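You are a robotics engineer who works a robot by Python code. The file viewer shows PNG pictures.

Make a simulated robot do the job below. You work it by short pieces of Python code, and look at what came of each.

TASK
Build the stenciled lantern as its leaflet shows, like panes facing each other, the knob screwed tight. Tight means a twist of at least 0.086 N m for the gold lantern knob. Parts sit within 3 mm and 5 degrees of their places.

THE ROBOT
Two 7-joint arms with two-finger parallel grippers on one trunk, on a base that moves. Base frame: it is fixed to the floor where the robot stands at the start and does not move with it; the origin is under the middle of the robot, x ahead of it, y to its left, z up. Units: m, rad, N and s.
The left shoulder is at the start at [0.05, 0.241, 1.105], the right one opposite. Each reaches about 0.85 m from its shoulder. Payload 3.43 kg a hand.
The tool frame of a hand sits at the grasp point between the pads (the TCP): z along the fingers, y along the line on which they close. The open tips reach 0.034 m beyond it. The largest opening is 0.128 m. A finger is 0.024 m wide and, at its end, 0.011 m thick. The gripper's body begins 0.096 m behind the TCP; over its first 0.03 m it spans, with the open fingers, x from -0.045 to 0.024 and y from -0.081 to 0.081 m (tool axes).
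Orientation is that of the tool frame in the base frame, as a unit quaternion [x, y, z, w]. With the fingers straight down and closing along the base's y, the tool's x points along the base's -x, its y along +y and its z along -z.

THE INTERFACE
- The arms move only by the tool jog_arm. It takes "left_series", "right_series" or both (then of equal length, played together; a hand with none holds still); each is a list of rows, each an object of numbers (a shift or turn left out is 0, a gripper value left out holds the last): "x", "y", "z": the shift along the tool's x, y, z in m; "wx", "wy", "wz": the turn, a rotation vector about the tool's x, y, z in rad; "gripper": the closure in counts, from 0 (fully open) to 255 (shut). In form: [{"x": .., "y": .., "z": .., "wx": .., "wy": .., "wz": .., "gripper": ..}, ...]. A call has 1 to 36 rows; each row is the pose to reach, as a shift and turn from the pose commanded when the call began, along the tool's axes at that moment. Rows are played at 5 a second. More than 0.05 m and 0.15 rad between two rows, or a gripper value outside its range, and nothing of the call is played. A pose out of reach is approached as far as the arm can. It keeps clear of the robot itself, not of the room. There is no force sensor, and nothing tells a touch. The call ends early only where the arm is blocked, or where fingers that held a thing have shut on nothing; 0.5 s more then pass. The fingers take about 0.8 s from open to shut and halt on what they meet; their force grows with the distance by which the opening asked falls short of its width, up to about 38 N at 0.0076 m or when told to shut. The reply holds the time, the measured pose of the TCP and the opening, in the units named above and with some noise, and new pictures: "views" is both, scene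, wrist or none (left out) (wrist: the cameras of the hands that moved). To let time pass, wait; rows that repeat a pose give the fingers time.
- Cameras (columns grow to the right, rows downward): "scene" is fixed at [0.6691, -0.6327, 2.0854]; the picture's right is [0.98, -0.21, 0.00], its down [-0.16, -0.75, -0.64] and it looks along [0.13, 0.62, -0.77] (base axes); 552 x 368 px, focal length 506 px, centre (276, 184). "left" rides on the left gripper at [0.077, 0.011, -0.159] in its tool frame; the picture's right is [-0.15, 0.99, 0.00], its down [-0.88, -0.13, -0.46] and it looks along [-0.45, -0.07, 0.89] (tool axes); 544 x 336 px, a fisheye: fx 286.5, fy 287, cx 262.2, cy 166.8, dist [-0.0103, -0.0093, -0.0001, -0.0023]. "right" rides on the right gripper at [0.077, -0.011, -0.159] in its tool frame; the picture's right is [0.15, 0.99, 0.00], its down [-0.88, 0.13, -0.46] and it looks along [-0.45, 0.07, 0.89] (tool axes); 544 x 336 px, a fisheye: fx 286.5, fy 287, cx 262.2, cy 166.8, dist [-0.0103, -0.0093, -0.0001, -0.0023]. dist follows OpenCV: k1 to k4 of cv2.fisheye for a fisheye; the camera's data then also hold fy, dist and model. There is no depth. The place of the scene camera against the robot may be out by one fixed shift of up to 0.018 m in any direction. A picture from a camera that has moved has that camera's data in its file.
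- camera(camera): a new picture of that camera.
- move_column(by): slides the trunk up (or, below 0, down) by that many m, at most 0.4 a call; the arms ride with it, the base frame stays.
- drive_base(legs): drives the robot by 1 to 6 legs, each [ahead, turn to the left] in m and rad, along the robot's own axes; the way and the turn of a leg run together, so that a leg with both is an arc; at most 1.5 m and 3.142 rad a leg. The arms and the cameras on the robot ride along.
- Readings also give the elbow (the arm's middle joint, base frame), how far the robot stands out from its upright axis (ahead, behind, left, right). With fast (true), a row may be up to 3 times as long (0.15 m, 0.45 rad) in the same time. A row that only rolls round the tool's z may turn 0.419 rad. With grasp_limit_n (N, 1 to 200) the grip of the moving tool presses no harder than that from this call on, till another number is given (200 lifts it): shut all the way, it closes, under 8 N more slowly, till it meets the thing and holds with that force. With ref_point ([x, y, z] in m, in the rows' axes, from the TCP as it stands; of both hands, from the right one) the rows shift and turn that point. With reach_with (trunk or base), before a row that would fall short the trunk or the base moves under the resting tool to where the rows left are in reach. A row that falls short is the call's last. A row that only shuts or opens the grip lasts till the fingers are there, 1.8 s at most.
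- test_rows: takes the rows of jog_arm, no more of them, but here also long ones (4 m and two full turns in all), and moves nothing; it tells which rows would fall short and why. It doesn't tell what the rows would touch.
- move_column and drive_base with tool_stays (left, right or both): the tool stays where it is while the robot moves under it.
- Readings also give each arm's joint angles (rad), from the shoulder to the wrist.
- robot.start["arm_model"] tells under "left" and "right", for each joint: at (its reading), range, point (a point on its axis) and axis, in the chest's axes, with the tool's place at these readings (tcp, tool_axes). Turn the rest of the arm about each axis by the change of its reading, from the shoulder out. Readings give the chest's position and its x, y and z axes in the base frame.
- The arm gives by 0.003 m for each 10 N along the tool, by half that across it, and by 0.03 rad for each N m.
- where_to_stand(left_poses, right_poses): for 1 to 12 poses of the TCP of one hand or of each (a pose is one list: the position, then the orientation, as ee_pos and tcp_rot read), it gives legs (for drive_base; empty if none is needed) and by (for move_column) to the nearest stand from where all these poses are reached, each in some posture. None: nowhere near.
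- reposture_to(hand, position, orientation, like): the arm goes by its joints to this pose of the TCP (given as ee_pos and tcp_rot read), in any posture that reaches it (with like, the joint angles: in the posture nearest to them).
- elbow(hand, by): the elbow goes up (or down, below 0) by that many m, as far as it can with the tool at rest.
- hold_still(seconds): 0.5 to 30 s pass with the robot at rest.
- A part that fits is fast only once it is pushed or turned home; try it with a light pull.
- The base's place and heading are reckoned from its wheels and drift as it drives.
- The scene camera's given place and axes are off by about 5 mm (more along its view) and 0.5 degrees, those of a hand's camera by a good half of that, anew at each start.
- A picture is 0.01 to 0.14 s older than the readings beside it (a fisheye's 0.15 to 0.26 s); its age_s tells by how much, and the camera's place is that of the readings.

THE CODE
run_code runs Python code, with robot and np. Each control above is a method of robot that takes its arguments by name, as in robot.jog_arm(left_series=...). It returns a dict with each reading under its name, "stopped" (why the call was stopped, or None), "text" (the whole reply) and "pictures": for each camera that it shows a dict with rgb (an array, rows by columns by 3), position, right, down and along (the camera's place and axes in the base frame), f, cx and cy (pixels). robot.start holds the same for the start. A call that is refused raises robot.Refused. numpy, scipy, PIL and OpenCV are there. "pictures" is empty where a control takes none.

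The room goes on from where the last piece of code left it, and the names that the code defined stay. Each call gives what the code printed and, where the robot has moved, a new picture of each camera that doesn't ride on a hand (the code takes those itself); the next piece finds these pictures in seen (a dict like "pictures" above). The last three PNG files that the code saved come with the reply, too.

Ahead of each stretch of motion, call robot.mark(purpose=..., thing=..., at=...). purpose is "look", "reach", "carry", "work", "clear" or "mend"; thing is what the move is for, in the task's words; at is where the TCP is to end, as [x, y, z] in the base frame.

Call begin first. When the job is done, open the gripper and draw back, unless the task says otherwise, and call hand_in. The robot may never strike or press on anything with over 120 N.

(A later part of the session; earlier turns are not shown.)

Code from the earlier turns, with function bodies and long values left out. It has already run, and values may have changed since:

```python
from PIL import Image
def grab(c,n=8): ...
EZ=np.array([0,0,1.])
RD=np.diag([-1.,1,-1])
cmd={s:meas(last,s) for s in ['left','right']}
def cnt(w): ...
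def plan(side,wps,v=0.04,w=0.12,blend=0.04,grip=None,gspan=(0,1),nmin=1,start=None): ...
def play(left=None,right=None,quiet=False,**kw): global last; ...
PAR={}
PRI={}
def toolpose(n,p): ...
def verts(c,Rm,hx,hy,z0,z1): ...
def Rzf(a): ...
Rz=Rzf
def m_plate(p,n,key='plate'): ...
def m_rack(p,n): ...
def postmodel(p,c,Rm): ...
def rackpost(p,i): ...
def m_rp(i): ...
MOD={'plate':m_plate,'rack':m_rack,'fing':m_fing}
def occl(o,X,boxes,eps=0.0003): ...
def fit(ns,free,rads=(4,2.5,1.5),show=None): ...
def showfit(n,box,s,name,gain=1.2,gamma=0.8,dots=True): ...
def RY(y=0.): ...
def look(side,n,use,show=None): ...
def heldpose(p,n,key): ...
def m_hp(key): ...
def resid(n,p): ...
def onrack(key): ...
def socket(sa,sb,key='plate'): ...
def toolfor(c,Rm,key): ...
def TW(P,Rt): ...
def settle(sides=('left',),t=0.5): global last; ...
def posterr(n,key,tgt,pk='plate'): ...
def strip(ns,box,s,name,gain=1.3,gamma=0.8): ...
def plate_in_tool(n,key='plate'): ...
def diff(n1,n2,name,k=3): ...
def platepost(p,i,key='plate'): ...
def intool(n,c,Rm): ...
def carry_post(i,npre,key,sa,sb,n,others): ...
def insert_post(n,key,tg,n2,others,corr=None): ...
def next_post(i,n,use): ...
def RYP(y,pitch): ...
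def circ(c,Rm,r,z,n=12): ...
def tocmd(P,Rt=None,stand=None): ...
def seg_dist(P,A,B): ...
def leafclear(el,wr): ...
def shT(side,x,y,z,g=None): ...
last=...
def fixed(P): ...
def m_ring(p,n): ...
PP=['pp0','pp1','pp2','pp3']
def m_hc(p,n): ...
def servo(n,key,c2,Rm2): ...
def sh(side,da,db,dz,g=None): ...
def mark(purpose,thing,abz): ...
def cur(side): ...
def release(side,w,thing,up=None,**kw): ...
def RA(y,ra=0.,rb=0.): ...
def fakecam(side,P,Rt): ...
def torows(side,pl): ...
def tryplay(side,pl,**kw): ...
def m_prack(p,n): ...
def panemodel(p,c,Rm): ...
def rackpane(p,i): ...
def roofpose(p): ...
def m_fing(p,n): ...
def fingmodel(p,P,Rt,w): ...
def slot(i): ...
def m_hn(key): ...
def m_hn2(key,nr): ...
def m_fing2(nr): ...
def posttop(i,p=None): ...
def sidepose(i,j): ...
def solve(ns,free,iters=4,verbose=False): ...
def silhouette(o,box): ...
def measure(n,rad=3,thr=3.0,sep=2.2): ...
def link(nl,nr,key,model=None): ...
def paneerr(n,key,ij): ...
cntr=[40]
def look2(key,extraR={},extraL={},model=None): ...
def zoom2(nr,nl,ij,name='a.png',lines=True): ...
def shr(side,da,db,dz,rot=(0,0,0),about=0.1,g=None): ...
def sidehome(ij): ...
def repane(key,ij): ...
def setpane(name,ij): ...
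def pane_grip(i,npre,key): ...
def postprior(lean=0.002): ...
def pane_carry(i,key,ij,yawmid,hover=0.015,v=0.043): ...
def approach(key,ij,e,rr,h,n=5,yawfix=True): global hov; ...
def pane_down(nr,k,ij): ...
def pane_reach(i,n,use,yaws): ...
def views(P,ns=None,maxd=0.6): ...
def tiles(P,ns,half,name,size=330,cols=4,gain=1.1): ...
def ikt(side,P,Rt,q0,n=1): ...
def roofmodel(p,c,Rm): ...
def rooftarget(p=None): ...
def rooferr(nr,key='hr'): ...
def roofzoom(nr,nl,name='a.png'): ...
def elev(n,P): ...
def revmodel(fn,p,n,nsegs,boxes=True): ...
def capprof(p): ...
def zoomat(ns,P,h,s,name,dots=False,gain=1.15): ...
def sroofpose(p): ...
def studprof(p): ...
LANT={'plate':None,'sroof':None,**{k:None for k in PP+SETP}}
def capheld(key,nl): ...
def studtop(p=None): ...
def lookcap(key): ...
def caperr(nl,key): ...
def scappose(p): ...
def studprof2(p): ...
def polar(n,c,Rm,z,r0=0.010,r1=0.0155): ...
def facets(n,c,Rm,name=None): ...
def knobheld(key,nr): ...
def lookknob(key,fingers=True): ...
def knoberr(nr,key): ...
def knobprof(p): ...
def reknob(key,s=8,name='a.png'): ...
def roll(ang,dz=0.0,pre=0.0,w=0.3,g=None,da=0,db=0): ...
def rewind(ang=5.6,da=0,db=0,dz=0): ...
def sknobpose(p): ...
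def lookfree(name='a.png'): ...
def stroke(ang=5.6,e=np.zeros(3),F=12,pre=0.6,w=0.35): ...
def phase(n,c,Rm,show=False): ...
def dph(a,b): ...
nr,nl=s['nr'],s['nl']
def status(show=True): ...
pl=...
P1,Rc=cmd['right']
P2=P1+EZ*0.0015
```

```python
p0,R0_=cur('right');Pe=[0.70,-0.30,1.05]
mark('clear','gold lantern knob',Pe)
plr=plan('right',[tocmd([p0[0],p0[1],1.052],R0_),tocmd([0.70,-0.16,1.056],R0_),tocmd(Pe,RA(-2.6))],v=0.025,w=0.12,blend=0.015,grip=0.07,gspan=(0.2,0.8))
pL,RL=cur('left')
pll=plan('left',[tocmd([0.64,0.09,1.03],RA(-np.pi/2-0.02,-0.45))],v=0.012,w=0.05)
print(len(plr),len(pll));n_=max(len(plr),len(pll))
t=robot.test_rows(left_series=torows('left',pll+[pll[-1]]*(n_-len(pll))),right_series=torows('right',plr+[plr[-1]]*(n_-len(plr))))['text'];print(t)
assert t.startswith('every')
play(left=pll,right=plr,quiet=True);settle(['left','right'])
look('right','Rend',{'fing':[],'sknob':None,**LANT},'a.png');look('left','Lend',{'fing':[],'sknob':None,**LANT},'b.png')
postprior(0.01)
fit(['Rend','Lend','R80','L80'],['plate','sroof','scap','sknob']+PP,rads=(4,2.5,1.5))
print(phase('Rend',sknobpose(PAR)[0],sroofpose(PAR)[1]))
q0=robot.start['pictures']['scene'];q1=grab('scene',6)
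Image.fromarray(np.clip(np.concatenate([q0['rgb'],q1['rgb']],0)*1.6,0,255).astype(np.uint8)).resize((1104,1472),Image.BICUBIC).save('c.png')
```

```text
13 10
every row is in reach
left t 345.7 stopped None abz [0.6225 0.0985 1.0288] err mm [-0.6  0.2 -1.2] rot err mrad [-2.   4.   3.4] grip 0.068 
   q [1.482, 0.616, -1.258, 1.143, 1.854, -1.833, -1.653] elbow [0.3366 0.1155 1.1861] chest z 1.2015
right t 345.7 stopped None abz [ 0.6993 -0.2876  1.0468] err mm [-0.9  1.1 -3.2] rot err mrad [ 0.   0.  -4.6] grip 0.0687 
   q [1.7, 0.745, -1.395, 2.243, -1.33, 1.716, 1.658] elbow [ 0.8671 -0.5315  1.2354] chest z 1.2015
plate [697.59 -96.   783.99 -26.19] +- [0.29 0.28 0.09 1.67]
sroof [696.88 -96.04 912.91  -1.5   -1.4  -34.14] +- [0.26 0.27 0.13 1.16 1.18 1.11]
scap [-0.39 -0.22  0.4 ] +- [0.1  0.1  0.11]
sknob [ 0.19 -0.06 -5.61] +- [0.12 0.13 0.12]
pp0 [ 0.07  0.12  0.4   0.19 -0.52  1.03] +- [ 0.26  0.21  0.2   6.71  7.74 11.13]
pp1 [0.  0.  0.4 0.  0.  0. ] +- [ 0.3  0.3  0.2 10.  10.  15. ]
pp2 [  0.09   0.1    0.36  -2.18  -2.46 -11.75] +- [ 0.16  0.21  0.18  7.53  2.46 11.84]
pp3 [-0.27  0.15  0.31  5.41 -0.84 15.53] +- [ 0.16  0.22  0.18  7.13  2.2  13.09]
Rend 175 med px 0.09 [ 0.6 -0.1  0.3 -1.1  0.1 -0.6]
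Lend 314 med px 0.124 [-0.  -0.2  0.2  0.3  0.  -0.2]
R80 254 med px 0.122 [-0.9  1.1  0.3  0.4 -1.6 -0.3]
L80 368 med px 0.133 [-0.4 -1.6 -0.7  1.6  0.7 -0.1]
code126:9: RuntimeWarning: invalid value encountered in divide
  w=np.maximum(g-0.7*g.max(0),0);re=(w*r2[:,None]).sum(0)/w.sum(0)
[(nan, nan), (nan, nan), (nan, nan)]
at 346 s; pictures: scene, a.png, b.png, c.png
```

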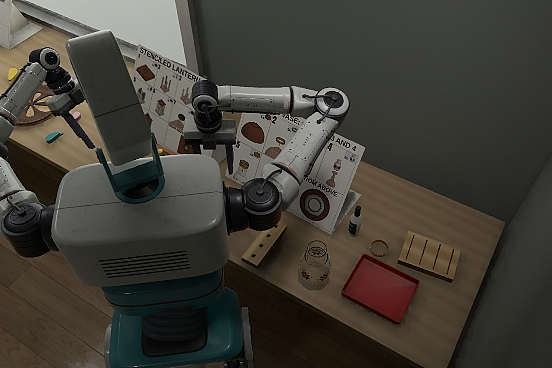

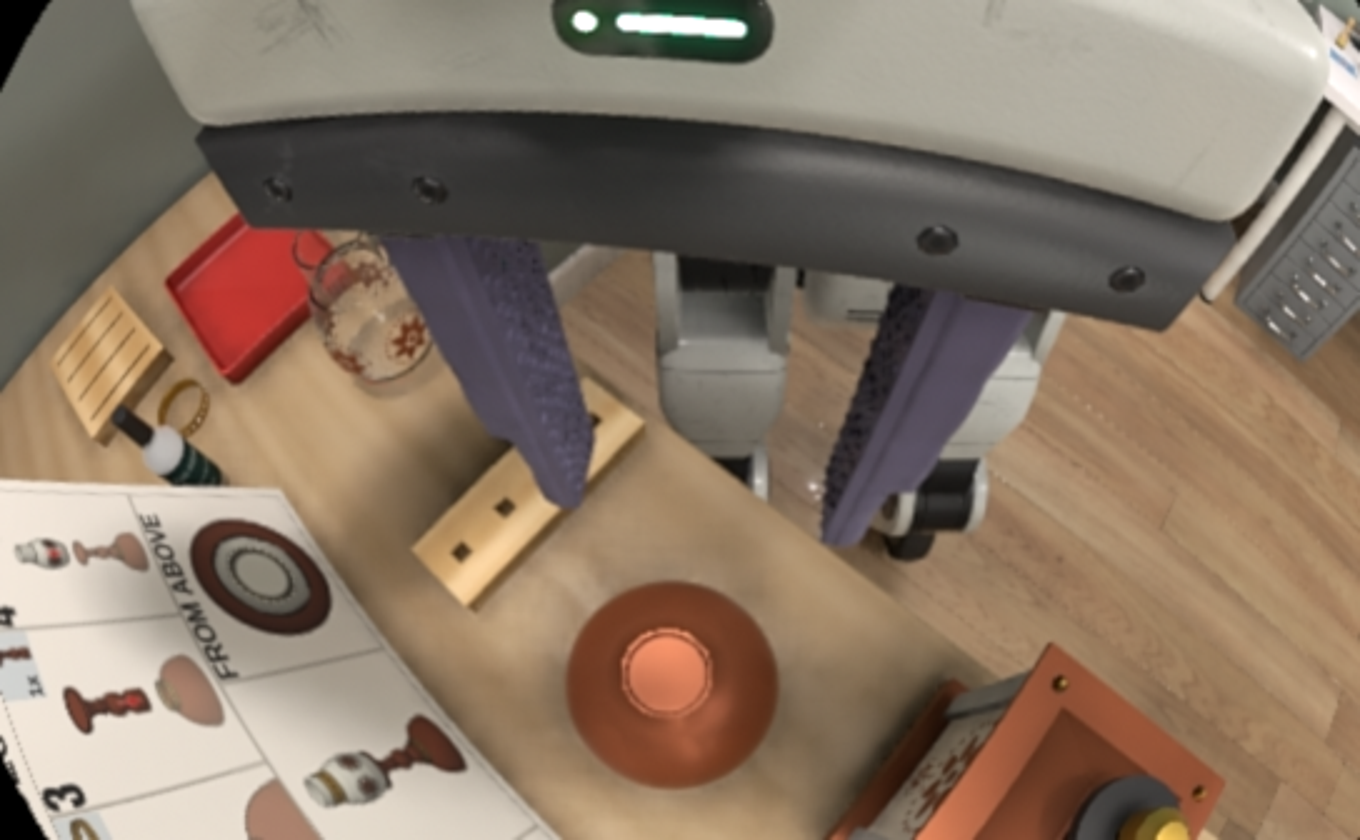

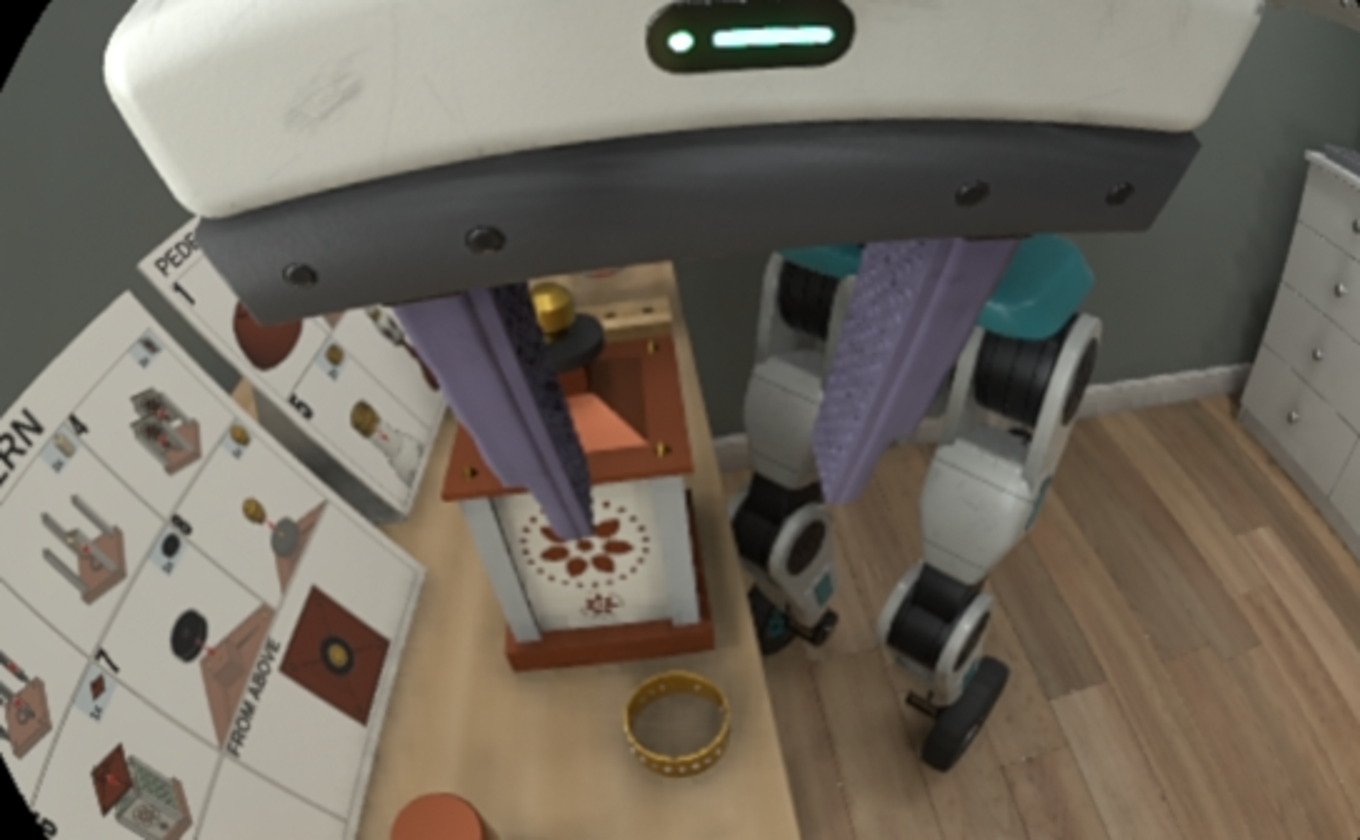

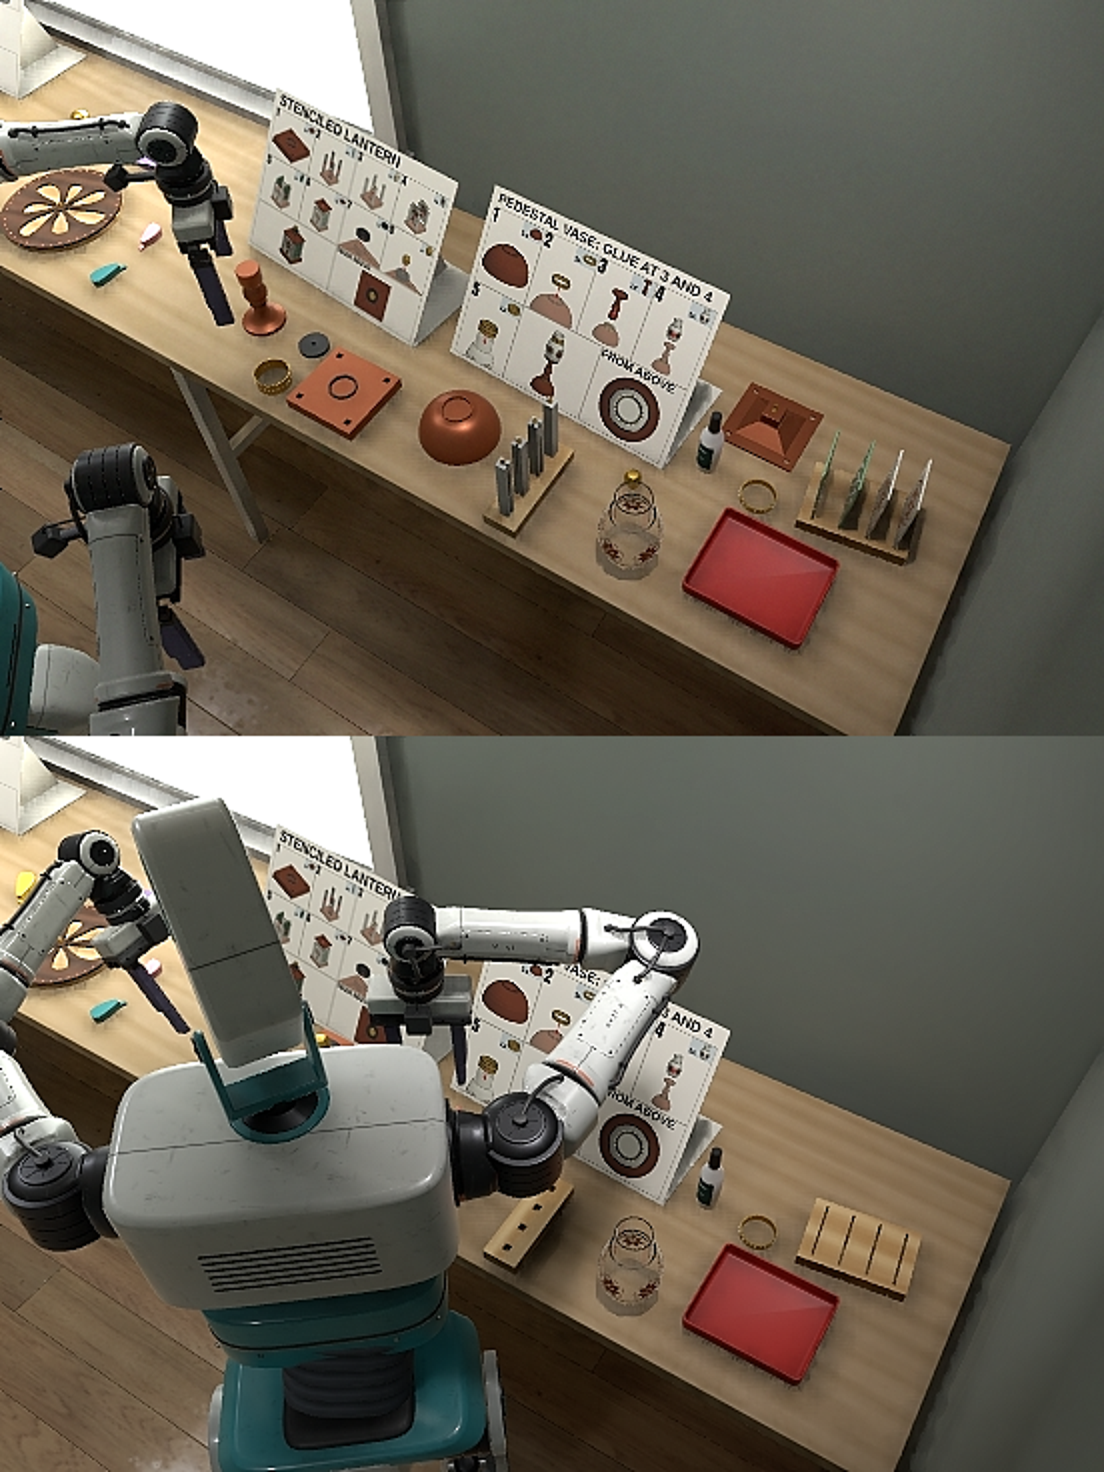

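Request:
hand_in()

```text
Handed in.
```

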